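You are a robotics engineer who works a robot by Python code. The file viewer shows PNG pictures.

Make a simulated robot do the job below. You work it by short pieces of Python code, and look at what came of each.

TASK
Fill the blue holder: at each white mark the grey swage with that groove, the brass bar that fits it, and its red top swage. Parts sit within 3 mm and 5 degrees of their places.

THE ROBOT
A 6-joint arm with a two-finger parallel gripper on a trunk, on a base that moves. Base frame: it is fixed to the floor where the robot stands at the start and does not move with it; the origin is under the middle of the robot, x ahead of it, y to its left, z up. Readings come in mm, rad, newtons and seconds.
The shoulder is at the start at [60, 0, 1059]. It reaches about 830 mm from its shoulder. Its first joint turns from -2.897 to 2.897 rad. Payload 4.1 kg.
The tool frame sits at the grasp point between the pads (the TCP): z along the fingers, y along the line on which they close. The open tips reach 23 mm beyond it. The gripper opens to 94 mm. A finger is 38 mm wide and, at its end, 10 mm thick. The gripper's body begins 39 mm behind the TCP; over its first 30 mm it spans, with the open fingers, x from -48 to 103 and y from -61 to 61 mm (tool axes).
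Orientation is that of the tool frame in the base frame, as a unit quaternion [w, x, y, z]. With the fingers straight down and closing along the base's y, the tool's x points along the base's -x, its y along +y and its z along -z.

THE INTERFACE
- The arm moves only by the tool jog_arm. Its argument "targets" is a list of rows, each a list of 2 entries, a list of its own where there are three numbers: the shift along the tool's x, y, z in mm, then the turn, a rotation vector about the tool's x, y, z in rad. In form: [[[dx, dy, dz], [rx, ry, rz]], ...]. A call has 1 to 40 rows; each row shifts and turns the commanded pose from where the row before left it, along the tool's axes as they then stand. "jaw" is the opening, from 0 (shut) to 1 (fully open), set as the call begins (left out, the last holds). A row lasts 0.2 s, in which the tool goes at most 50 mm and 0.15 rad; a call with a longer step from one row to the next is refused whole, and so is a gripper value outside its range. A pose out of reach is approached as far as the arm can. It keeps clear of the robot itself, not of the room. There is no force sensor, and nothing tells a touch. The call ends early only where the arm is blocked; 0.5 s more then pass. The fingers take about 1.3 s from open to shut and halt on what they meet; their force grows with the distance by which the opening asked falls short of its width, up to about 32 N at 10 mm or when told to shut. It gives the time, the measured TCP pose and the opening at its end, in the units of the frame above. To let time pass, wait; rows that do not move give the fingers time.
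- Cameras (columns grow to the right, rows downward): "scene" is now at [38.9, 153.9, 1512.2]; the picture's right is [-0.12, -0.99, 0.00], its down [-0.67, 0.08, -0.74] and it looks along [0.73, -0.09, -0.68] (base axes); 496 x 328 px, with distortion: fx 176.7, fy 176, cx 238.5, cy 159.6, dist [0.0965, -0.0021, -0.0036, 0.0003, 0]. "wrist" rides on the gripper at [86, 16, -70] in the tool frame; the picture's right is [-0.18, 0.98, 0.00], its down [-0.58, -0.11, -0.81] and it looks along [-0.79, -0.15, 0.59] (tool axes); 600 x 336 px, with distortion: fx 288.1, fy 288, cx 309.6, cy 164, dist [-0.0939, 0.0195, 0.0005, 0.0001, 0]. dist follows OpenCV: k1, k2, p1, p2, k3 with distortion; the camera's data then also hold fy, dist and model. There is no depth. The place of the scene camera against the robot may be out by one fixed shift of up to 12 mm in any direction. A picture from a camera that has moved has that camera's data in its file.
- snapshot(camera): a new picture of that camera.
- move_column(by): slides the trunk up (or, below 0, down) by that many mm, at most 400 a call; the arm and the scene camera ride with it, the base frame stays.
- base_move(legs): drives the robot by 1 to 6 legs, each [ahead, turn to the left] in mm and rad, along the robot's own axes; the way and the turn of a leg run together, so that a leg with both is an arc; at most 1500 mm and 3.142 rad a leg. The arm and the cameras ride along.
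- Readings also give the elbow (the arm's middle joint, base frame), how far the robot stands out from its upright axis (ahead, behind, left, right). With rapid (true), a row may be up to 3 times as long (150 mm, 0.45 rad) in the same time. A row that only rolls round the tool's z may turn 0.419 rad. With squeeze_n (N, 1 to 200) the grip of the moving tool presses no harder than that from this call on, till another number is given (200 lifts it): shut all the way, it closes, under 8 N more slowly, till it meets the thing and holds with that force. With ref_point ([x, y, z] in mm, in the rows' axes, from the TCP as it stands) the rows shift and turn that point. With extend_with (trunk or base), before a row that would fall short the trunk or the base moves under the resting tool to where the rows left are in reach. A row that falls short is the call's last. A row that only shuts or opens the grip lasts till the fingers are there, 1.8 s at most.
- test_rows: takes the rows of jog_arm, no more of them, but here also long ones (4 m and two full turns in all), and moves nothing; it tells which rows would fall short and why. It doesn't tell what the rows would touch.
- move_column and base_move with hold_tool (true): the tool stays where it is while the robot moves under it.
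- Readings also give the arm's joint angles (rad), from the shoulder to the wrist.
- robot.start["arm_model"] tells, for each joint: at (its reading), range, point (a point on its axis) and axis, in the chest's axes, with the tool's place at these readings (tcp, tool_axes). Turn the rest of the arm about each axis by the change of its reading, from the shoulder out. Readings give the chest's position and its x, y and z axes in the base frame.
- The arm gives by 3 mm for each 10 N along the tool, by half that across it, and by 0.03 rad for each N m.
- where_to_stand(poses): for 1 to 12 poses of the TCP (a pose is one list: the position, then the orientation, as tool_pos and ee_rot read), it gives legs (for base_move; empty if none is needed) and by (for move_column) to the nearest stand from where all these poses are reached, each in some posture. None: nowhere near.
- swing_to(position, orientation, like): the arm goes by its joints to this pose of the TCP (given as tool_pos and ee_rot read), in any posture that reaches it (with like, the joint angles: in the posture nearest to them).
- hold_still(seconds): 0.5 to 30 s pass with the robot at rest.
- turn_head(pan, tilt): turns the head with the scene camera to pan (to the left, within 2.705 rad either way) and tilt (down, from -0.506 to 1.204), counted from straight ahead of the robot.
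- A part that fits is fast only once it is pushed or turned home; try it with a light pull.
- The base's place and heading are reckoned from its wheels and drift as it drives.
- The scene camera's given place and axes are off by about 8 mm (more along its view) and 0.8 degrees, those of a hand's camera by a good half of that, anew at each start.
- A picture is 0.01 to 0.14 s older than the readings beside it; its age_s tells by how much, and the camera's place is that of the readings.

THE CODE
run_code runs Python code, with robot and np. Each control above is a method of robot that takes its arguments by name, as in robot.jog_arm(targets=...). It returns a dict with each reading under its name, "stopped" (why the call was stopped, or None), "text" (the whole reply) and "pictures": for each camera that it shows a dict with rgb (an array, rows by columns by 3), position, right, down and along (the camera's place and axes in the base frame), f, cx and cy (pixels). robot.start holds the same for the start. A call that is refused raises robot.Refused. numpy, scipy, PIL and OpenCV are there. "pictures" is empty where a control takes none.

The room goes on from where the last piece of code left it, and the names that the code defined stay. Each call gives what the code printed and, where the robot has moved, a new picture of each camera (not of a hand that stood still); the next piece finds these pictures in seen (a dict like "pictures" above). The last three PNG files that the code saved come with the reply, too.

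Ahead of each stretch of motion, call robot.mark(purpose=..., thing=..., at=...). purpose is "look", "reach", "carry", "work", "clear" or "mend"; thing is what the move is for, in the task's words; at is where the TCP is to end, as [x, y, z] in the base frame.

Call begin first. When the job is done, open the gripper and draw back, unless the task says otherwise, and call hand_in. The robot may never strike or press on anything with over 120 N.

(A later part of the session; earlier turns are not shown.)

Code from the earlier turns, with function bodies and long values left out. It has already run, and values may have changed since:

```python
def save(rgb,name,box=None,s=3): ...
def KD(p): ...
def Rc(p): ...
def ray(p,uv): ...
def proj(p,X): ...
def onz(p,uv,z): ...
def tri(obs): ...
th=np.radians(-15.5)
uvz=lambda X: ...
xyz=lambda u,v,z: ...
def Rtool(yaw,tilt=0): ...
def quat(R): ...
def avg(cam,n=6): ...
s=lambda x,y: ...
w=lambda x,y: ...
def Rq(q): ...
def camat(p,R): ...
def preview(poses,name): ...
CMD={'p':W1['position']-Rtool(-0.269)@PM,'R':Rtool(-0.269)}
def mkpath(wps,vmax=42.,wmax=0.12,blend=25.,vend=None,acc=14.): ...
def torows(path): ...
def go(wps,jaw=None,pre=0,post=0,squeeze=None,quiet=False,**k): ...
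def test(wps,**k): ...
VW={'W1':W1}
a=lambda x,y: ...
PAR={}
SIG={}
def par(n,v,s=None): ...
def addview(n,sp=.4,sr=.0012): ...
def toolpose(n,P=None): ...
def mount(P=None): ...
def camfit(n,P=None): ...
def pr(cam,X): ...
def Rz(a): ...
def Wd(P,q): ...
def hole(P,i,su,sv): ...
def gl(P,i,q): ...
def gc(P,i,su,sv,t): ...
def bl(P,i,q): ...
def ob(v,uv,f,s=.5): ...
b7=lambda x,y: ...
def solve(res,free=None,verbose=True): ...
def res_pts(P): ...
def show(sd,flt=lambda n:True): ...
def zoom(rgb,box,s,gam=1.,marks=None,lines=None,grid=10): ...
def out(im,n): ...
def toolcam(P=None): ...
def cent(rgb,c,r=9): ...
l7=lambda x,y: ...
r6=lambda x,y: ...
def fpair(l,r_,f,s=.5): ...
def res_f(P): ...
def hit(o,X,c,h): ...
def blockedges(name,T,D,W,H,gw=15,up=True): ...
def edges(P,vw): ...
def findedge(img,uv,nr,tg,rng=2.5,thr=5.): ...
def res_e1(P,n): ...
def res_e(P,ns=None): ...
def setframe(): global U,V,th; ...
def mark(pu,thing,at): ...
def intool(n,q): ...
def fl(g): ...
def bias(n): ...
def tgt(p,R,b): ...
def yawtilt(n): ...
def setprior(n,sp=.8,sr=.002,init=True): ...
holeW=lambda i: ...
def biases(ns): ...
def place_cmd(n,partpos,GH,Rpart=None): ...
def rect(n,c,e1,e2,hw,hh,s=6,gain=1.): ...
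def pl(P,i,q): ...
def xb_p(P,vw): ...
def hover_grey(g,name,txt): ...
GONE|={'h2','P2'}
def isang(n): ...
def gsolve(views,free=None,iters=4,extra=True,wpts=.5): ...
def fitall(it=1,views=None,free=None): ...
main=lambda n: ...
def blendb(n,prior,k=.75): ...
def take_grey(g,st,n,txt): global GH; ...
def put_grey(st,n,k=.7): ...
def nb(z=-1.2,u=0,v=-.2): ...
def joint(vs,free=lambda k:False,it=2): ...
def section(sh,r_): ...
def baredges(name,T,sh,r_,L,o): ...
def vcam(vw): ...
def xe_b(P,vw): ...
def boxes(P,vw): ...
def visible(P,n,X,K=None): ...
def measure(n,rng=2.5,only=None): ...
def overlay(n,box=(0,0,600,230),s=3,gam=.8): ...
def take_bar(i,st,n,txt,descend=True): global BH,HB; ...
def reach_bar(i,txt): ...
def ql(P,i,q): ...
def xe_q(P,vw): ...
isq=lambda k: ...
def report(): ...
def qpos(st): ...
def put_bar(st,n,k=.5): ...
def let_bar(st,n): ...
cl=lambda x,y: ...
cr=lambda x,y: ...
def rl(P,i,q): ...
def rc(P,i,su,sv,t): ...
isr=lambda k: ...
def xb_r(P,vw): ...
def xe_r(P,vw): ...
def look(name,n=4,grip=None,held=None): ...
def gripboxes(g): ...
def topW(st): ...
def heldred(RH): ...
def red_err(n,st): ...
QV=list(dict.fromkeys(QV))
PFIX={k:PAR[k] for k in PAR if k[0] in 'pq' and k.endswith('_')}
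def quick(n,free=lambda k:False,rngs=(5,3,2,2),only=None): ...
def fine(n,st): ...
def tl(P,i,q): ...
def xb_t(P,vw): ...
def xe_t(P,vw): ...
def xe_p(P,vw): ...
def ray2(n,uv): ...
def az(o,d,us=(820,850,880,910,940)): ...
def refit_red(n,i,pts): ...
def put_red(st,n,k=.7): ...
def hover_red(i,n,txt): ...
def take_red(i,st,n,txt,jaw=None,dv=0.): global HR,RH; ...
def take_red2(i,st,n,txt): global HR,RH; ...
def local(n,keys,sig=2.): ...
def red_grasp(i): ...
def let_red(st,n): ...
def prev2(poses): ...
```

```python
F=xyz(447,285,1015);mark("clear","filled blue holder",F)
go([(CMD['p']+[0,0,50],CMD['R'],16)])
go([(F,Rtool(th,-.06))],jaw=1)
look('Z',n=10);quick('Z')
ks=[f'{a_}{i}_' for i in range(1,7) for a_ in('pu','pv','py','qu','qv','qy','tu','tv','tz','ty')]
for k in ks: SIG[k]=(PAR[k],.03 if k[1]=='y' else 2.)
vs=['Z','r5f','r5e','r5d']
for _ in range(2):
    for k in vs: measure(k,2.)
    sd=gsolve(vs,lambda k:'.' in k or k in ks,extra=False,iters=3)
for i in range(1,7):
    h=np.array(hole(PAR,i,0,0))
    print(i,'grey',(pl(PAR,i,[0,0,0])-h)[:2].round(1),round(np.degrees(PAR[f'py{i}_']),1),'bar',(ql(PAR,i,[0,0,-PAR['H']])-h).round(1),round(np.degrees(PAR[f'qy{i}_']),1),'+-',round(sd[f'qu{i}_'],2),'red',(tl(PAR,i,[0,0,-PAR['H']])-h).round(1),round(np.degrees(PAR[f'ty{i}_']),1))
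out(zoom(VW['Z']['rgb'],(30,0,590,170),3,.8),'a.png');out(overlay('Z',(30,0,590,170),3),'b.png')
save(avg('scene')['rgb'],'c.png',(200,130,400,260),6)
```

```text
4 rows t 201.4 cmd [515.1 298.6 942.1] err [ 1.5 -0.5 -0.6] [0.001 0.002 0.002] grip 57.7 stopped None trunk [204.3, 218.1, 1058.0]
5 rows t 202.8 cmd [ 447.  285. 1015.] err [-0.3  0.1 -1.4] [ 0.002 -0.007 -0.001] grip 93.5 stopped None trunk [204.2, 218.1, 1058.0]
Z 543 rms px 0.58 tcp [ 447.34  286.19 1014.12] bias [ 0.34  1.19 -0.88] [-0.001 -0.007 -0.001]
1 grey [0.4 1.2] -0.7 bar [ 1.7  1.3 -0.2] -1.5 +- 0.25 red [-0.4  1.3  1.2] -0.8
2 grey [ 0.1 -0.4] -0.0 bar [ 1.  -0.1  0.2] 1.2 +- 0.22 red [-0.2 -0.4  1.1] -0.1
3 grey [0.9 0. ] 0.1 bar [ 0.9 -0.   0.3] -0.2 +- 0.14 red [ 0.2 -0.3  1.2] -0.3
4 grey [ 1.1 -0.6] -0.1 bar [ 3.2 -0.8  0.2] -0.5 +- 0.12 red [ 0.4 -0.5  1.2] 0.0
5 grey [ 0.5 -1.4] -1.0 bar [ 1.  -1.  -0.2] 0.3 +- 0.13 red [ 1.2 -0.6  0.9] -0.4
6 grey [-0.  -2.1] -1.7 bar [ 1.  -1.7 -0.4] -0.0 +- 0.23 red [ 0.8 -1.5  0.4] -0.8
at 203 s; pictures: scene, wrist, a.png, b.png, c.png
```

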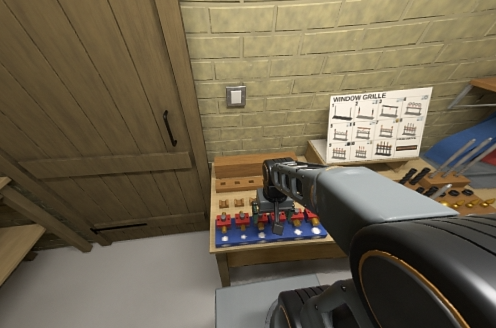

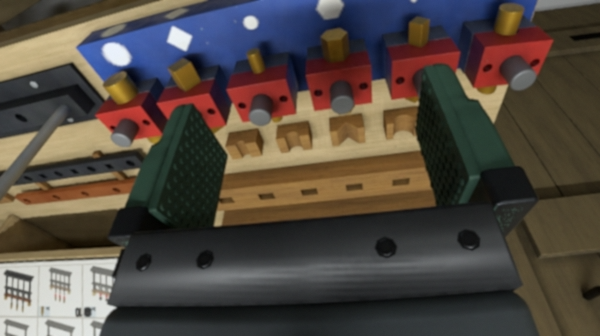

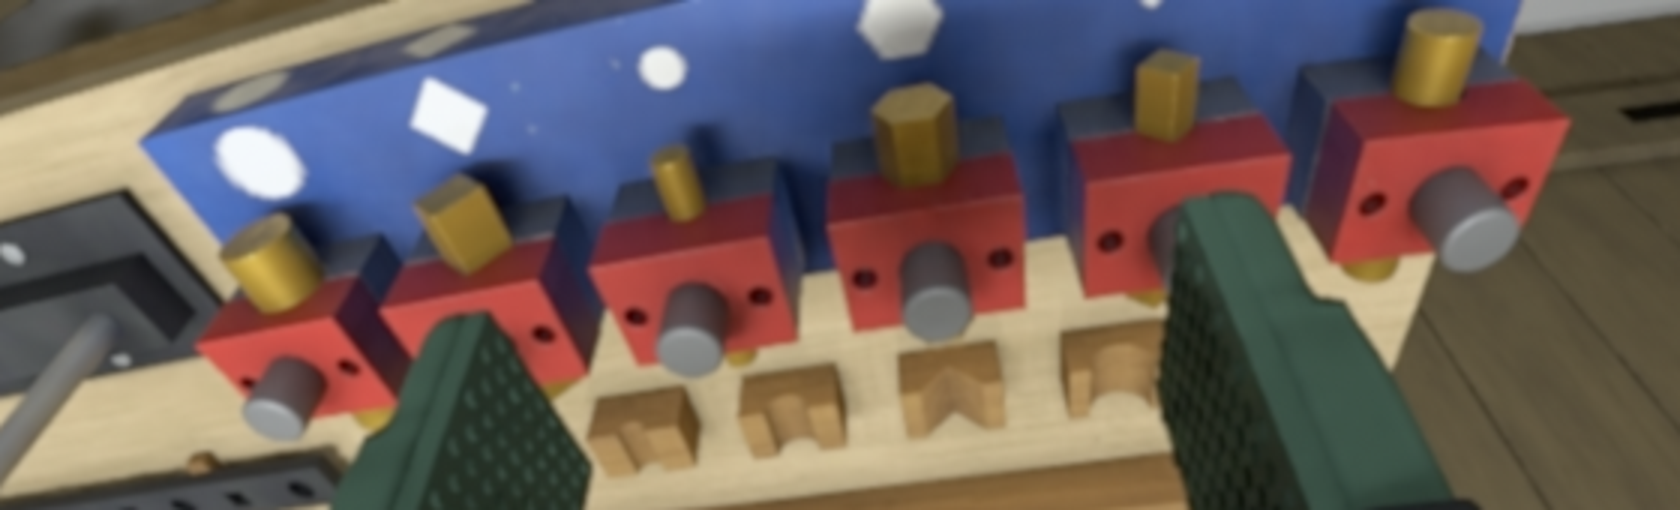

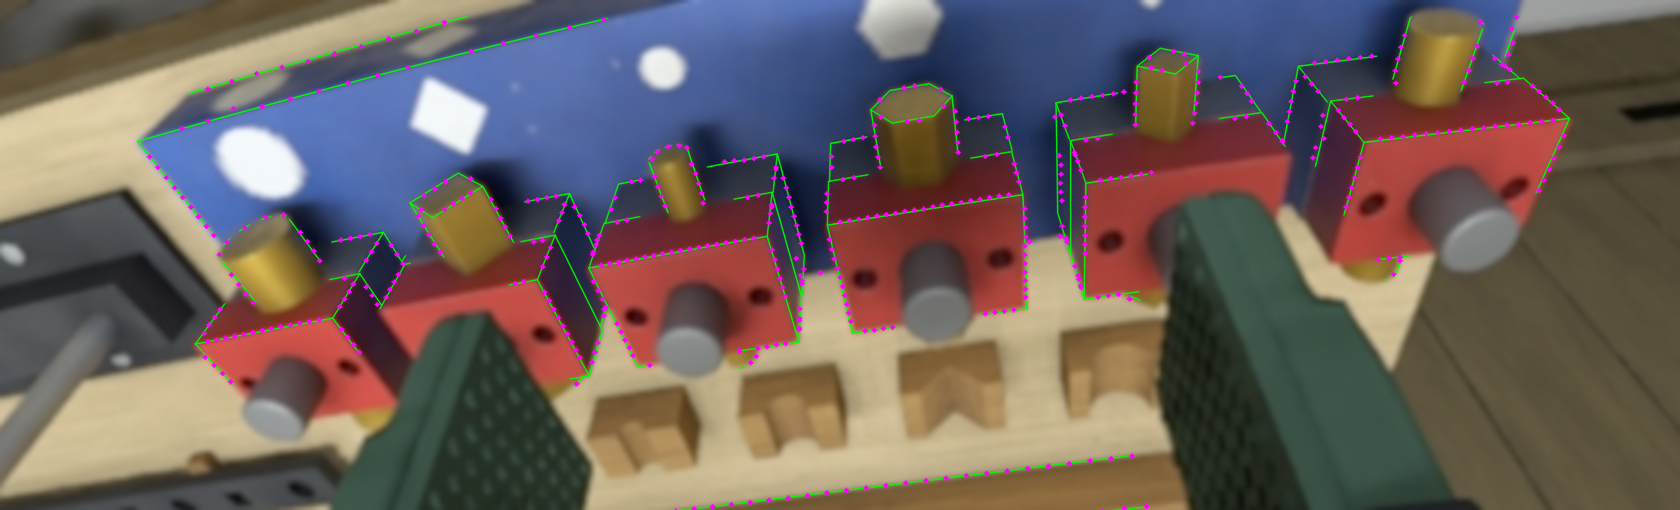

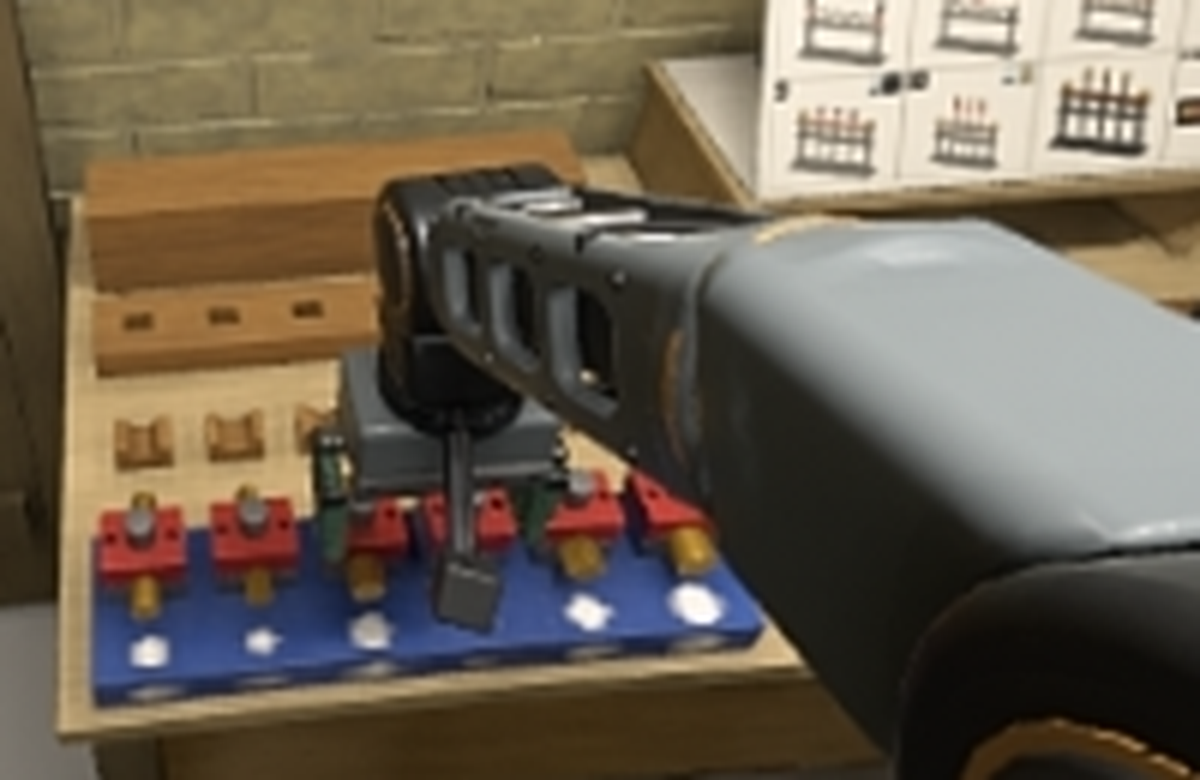

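```python
for k in ks:
    if k in PFIX: PAR[k]=PFIX[k]
PAR['pv1_']+=1.2;PAR['qv1_']+=1.2
def rel(n,i):
    keep=dict(PAR);keys=[f'pu{i}_',f'pv{i}_',f'qu{i}_',f'qv{i}_'];sg={k:SIG[k] for k in keys}
    for k in keys: SIG[k]=(PAR[k],2.)
    for rng in (3,2):
        measure(n,rng);sd=gsolve([n],lambda k:k in keys or k.startswith(n+'.'),iters=3,extra=False)
    o=(PAR[f'pu{i}_']-PAR['hcu'],PAR[f'qu{i}_']-PAR['hcu'],PAR[f'qu{i}_']-PAR[f'pu{i}_'],sd[f'qu{i}_'],sd[f'pu{i}_'])
    PAR.update(keep);SIG.update(sg);return np.round(o,2)
print('grey-hole, bar-hole, bar-grey, sd')
for i,ns in {4:['b5f','r6e','r6f','r4e','r4f','r5d','r5e','r5f','Z'],3:['b1f','r2d','r2f','r4e','r5e','r5f','Z'],5:['b3f','r6e','r3e','r3f','r5f','Z'],2:['b6f','r2f','r4e','r4f','Z']}.items():
    for n in ns: print(i,n,rel(n,i))
print(PAR['hcu'],PAR['ha'],PAR['hu0'],PAR['hu1'])
out(np.hstack([zoom(VW['b5f']['rgb'],(190,40,440,200),4,.7),zoom(VW['r6f']['rgb'],(210,0,400,160),4,.7)]),'a.png')
```

```text
grey-hole, bar-hole, bar-grey, sd
4 b5f [0.68 2.14 1.46 0.06 0.06]
4 r6e [0.87 2.54 1.67 0.08 0.12]
4 r6f [0.9  2.56 1.66 0.08 0.12]
4 r4e [ 0.66  0.55 -0.11  0.28  0.14]
4 r4f [ 0.84  0.58 -0.26  0.27  0.14]
4 r5d [1.08 3.   1.92 0.08 0.1 ]
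4 r5e [0.97 3.01 2.04 0.08 0.1 ]
4 r5f [0.98 3.01 2.03 0.08 0.09]
4 Z [1.07 3.15 2.09 0.17 0.21]
3 b1f [0.37 0.61 0.24 0.05 0.07]
3 r2d [0.08 0.36 0.29 0.09 0.09]
3 r2f [0.18 0.63 0.46 0.15 0.1 ]
3 r4e [0.42 0.69 0.26 0.06 0.08]
3 r5e [0.79 0.82 0.03 0.06 0.1 ]
3 r5f [0.79 0.84 0.05 0.05 0.1 ]
3 Z [ 0.86  0.84 -0.02  0.13  0.25]
5 b3f [0.46 0.6  0.14 0.07 0.07]
5 r6e [0.32 0.62 0.29 0.08 0.09]
5 r3e [0.56 0.81 0.24 0.06 0.1 ]
5 r3f [0.55 0.77 0.22 0.06 0.09]
5 r5f [0.57 0.93 0.36 0.26 0.11]
5 Z [0.54 0.79 0.25 0.15 0.2 ]
2 b6f [-0.55  0.57  1.12  0.07  0.07]
2 r2f [-0.53  0.59  1.12  0.08  0.08]
2 r4e [-0.41  0.84  1.26  0.06  0.1 ]
2 r4f [-0.2   0.95  1.15  0.06  0.1 ]
2 Z [0.04 0.92 0.88 0.16 0.21]
514.9636370005239 8.552389355894135 445.40566961278006 544.4317821449971
at 203 s; pictures: a.png
```

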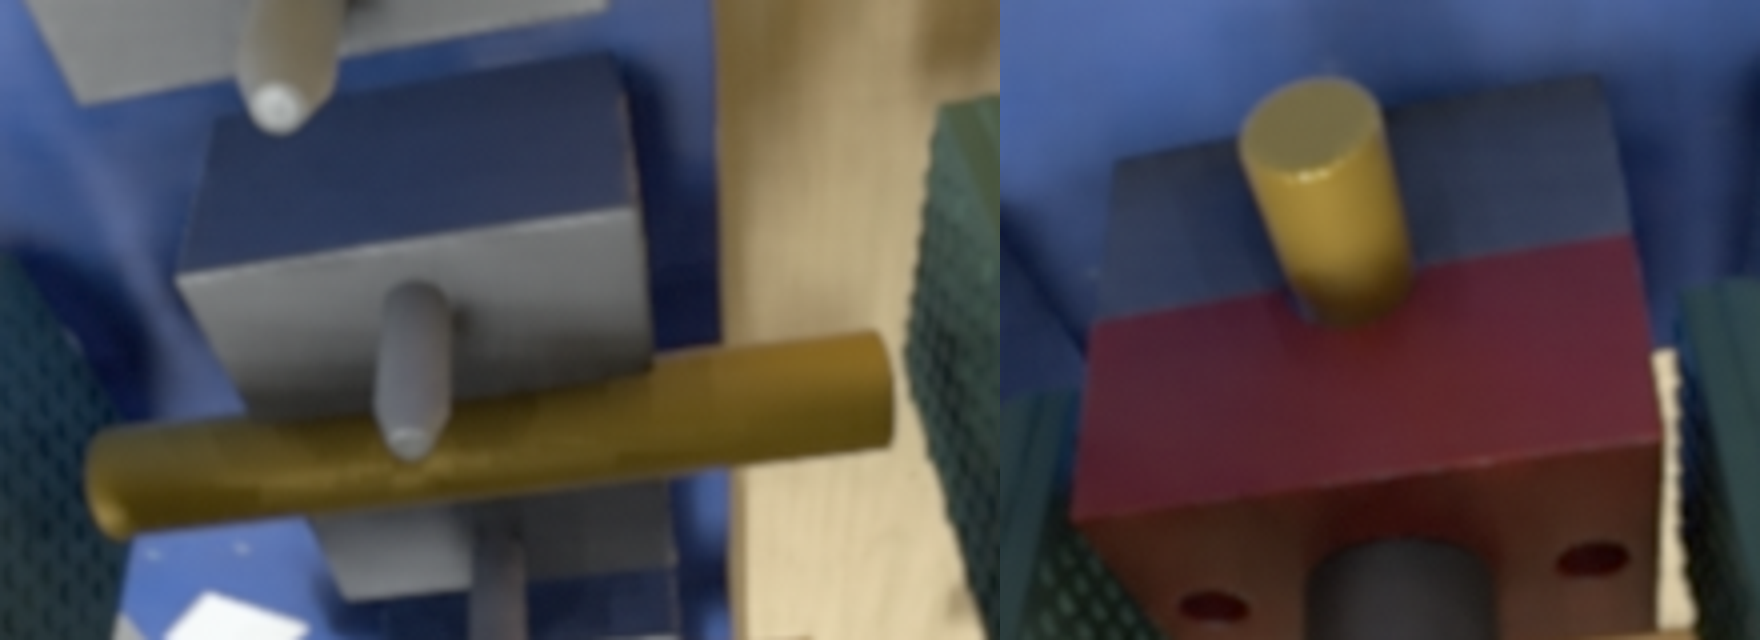

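```python
for k in ks:
    if k[0] in 'pq': SIG[k]=(PAR[k],.003 if k[1]=='y' else .3)
PAR['qu4_']=PAR['hcu']+2.9;PAR['pu4_']=PAR['hcu']+.9;PAR['pu3_']=PAR['hcu']+.7
RB=Rtool(th-np.pi/2)
c=Wd(PAR,[PAR['hcu']+.5,PAR['qv4_'],871.5]);b=(xyz(.4,.6,-1.3),np.eye(3))
wp=[tgt(c+[0,0,62],RB,b),(*tgt(c,RB,b),16)]
print(test(wp,wmax=.14))
mark("mend","small round brass bar",c)
go(wp,wmax=.14,blend=18)
look('m1');sd=quick('m1',lambda k:k in('qu4_','pu4_','tu4_'));SIG['qu4_']=(PAR['qu4_'],3.);SIG['pu4_']=(PAR['pu4_'],1.);sd=quick('m1',lambda k:k in('qu4_','pu4_','tu4_'),rngs=(3,2))
print({k:round(PAR[k]-PAR['hcu'],2) for k in('qu4_','pu4_','tu4_')},'tcp',uvz(toolpose('m1')[0]-c),'bar in tool',intool('m1',ql(PAR,4,[0,0,0])));out(overlay('m1'),'a.png')
```

```text
every row is in reach
18 rows t 206.9 cmd [515.1 227.7 872.8] err [-0.4 -2.2 -0.1] [-0.002 -0.003  0.002] grip 93.5 stopped None trunk [204.1, 218.2, 1058.0]
m1 303 rms px 0.71 tcp [515.71 227.95 872.58] bias [ 0.64  0.21 -0.22] [-0.002 -0.002  0.001]
m1 303 rms px 0.71 tcp [515.71 227.95 872.58] bias [ 0.65  0.21 -0.22] [-0.002 -0.002  0.001]
{'qu4_': 2.49, 'pu4_': 0.63, 'tu4_': 0.34} tcp [ 0.249 -0.392  1.08 ] bar in tool [ 0.415  1.713 16.203]
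at 207 s; pictures: scene, wrist, a.png
```

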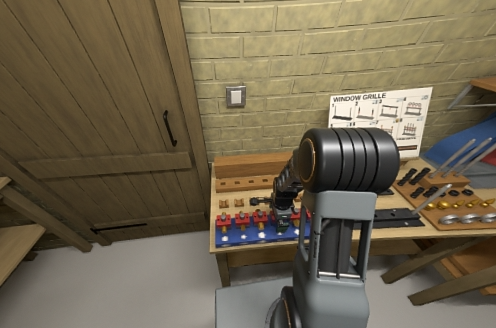

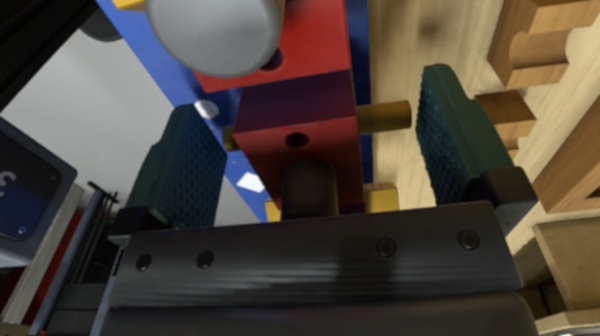

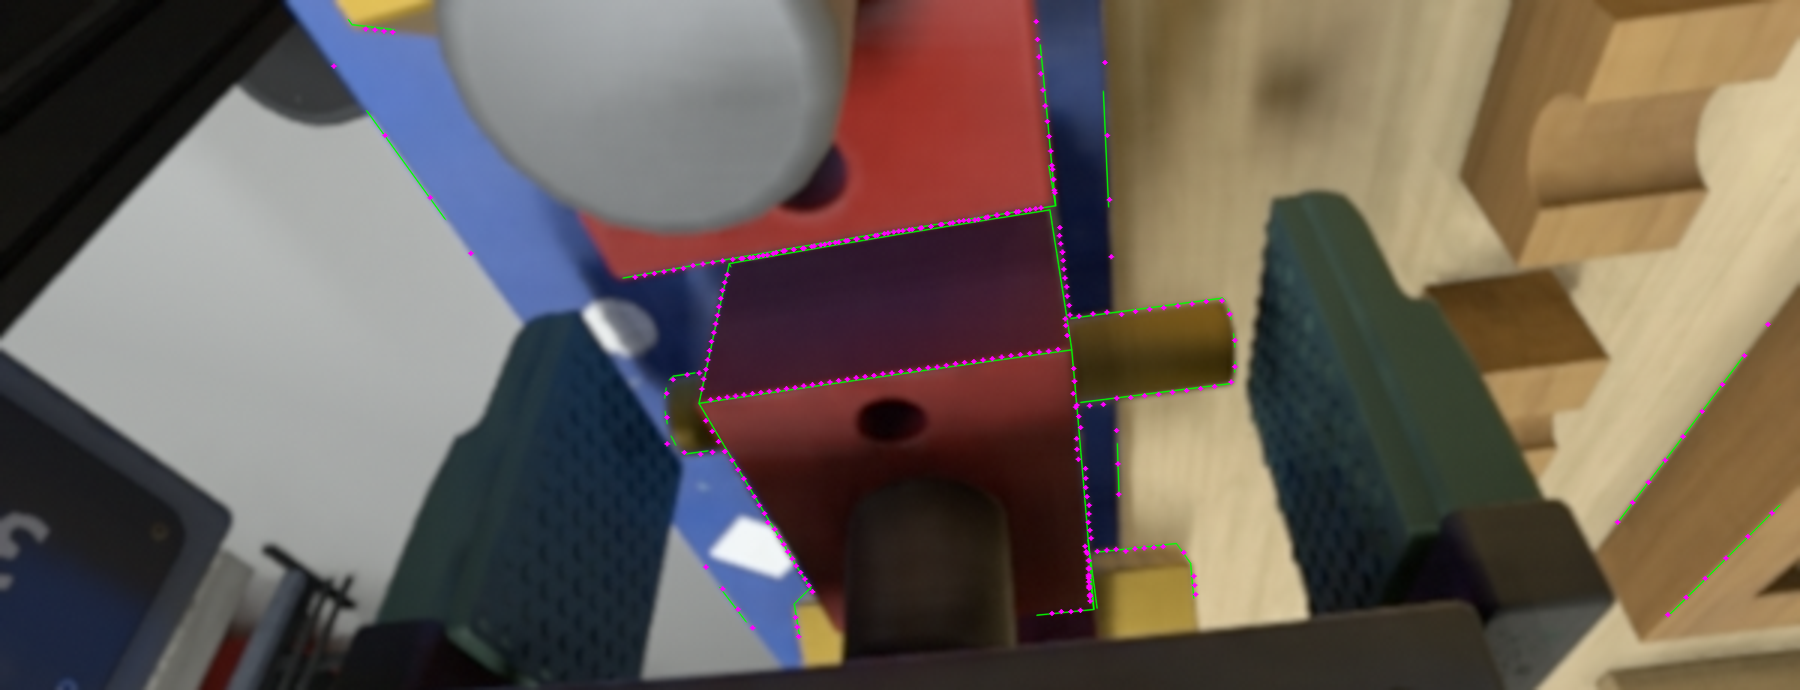

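```python
go([],jaw=0,pre=1,squeeze=15)
go([],jaw=1,pre=1,squeeze=200)
look('m2')
PAR['qu4_']=PAR['hcu']+.8
for k in('qu4_','tu4_'): SIG[k]=(PAR[k],3.)
SIG['tz4_']=(PAR['tz4_'],1.);SIG['tv4_']=(PAR['tv4_'],1.)
sd=quick('m2',lambda k:k in('qu4_','pu4_','tu4_','tv4_','tz4_','ty4_'))
print({k:round(PAR[k]-PAR['hcu'],2) for k in('qu4_','pu4_','tu4_')},tl(PAR,4,[0,0,-PAR['H']])-hole(PAR,4,0,0),PAR['ty4_'],'bar in tool',intool('m2',ql(PAR,4,[0,0,0])));out(overlay('m2'),'a.png')
```

```text
1 rows t 208.3 cmd [515.1 227.7 872.8] err [-0.5 -2.2 -0.6] [-0.002 -0.003  0.002] grip 79.3 stopped None trunk [204.2, 218.0, 1058.0]
1 rows t 209.1 cmd [515.1 227.7 872.8] err [-0.6 -2.1 -0.6] [-0.002 -0.003  0.002] grip 93.4 stopped None trunk [204.2, 218.1, 1058.0]
m2 296 rms px 0.53 tcp [515.44 228.25 871.97] bias [ 0.38  0.51 -0.83] [-0.001 -0.003 -0.   ]
{'qu4_': 0.4, 'pu4_': 0.63, 'tu4_': 0.31} [0.314 0.102 1.366] -0.011773750481382761 bar in tool [ 0.104 -0.128 15.592]
at 209 s; pictures: scene, wrist, a.png
```

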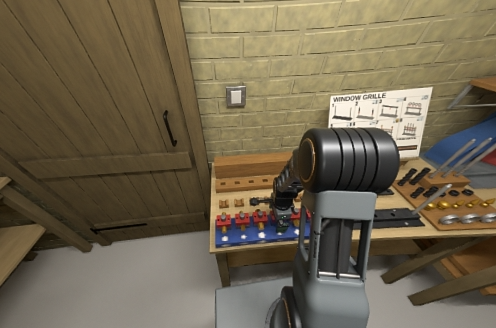

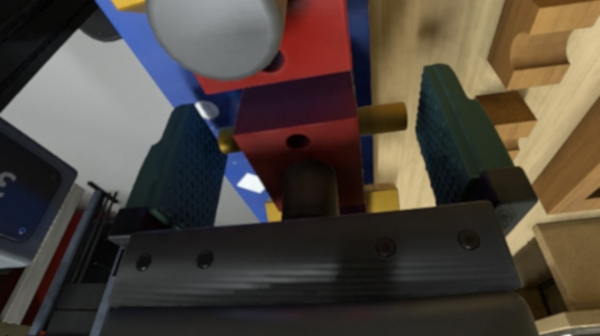

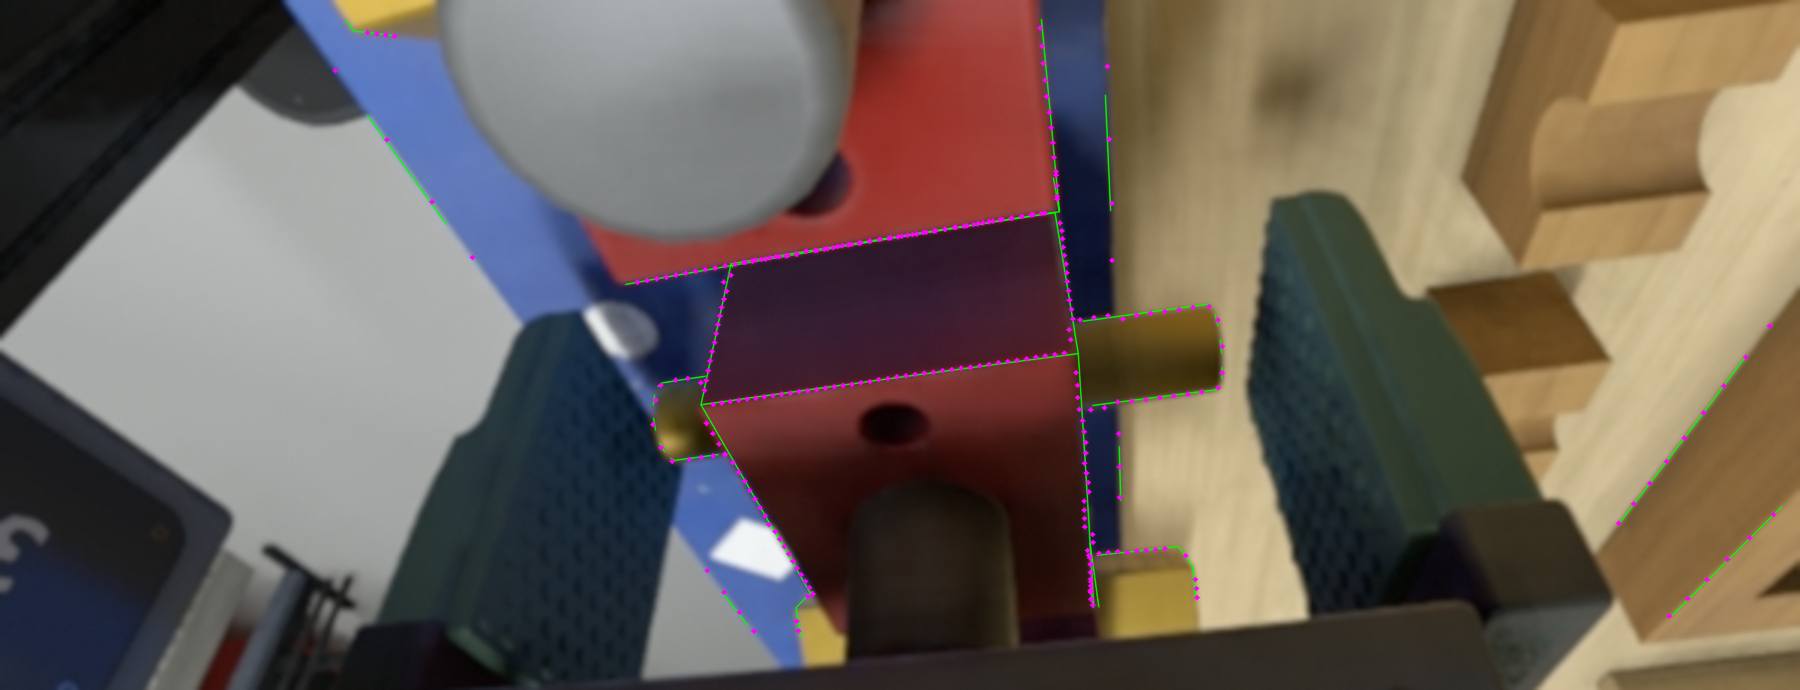

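```python
F=xyz(470,250,1020)
print(CMD['p'],uvz(CMD['p']),F)
wps=[(CMD['p']+np.array([0,0,60.]),CMD['R'],18),(F,CMD['R'])]
print(test(wps))
```

```text
[559.741  62.02  872.8  ] [515.064 227.741 872.8  ] [ 523.475   96.82  1020.   ]
every row is in reach
at 209 s; pictures: scene, wrist
```

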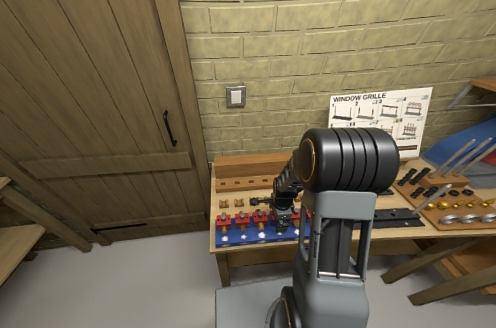

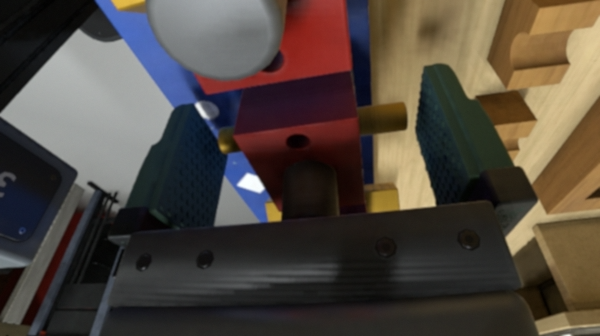

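```python
mark("clear","filled blue holder",F)
r=go(wps)
print(r['tool_pos'],r['grip_width'])
```

```text
8 rows t 211.2 cmd [ 470.  250. 1020.] err [ 1.1 -1.1 -1.1] [-0.002 -0.003  0.002] grip 93.4 stopped None trunk [204.3, 218.1, 1058.0]
[524.2, 95.4, 1018.9] 93.4
at 211 s; pictures: scene, wrist
```

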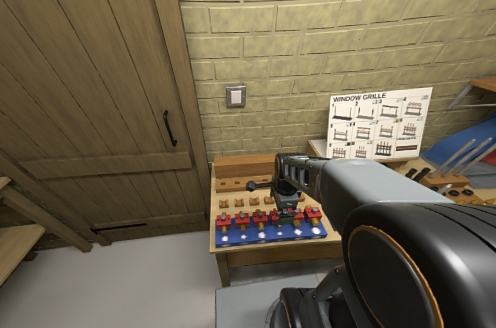

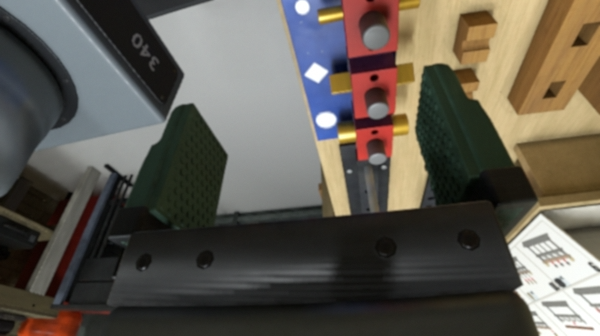

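```python
from PIL import Image
def av(cam,n=8):
    return np.mean([robot.snapshot(camera=cam)['pictures'][cam]['rgb'].astype(float) for _ in range(n)],0).astype(np.uint8)
a=av('scene'); Image.fromarray(a[150:260,200:350]).resize((1200,880),Image.BICUBIC).save('/tmp/final_scene.png')
b=av('wrist'); Image.fromarray(b[0:200,260:480]).resize((1100,1000),Image.BICUBIC).save('/tmp/final_wrist.png')
```

```text
at 211 s; pictures: final_scene.png, final_wrist.png
```

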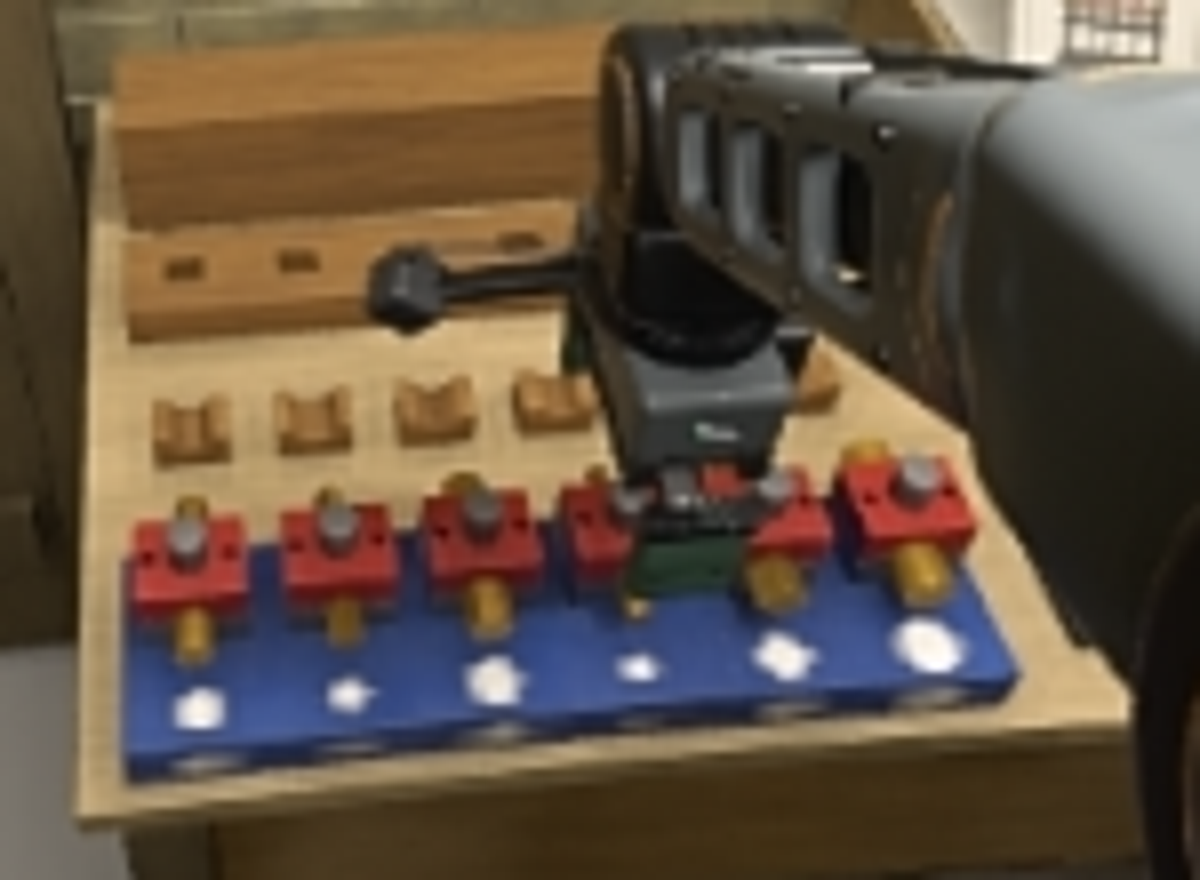

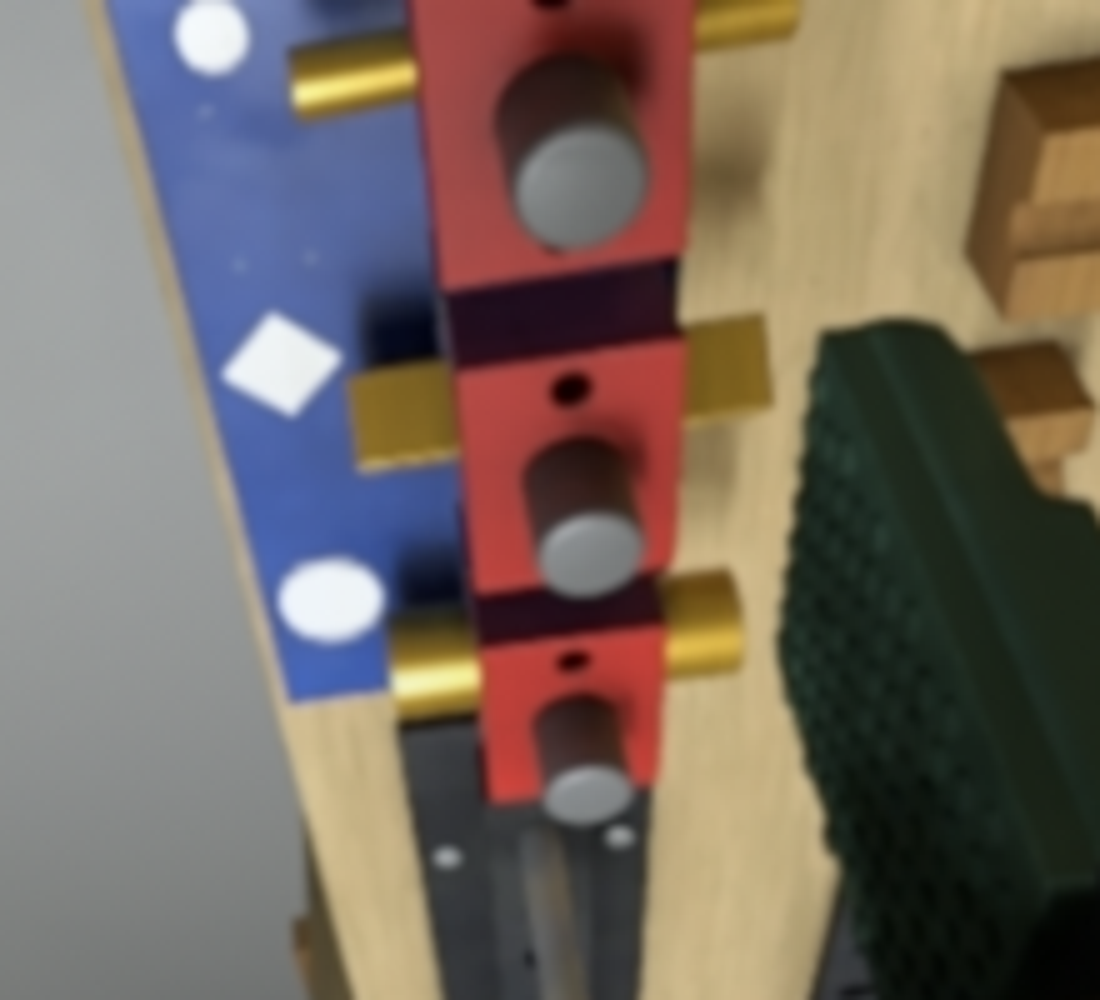

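Request:
hand_in()

```text
Handed in.
```

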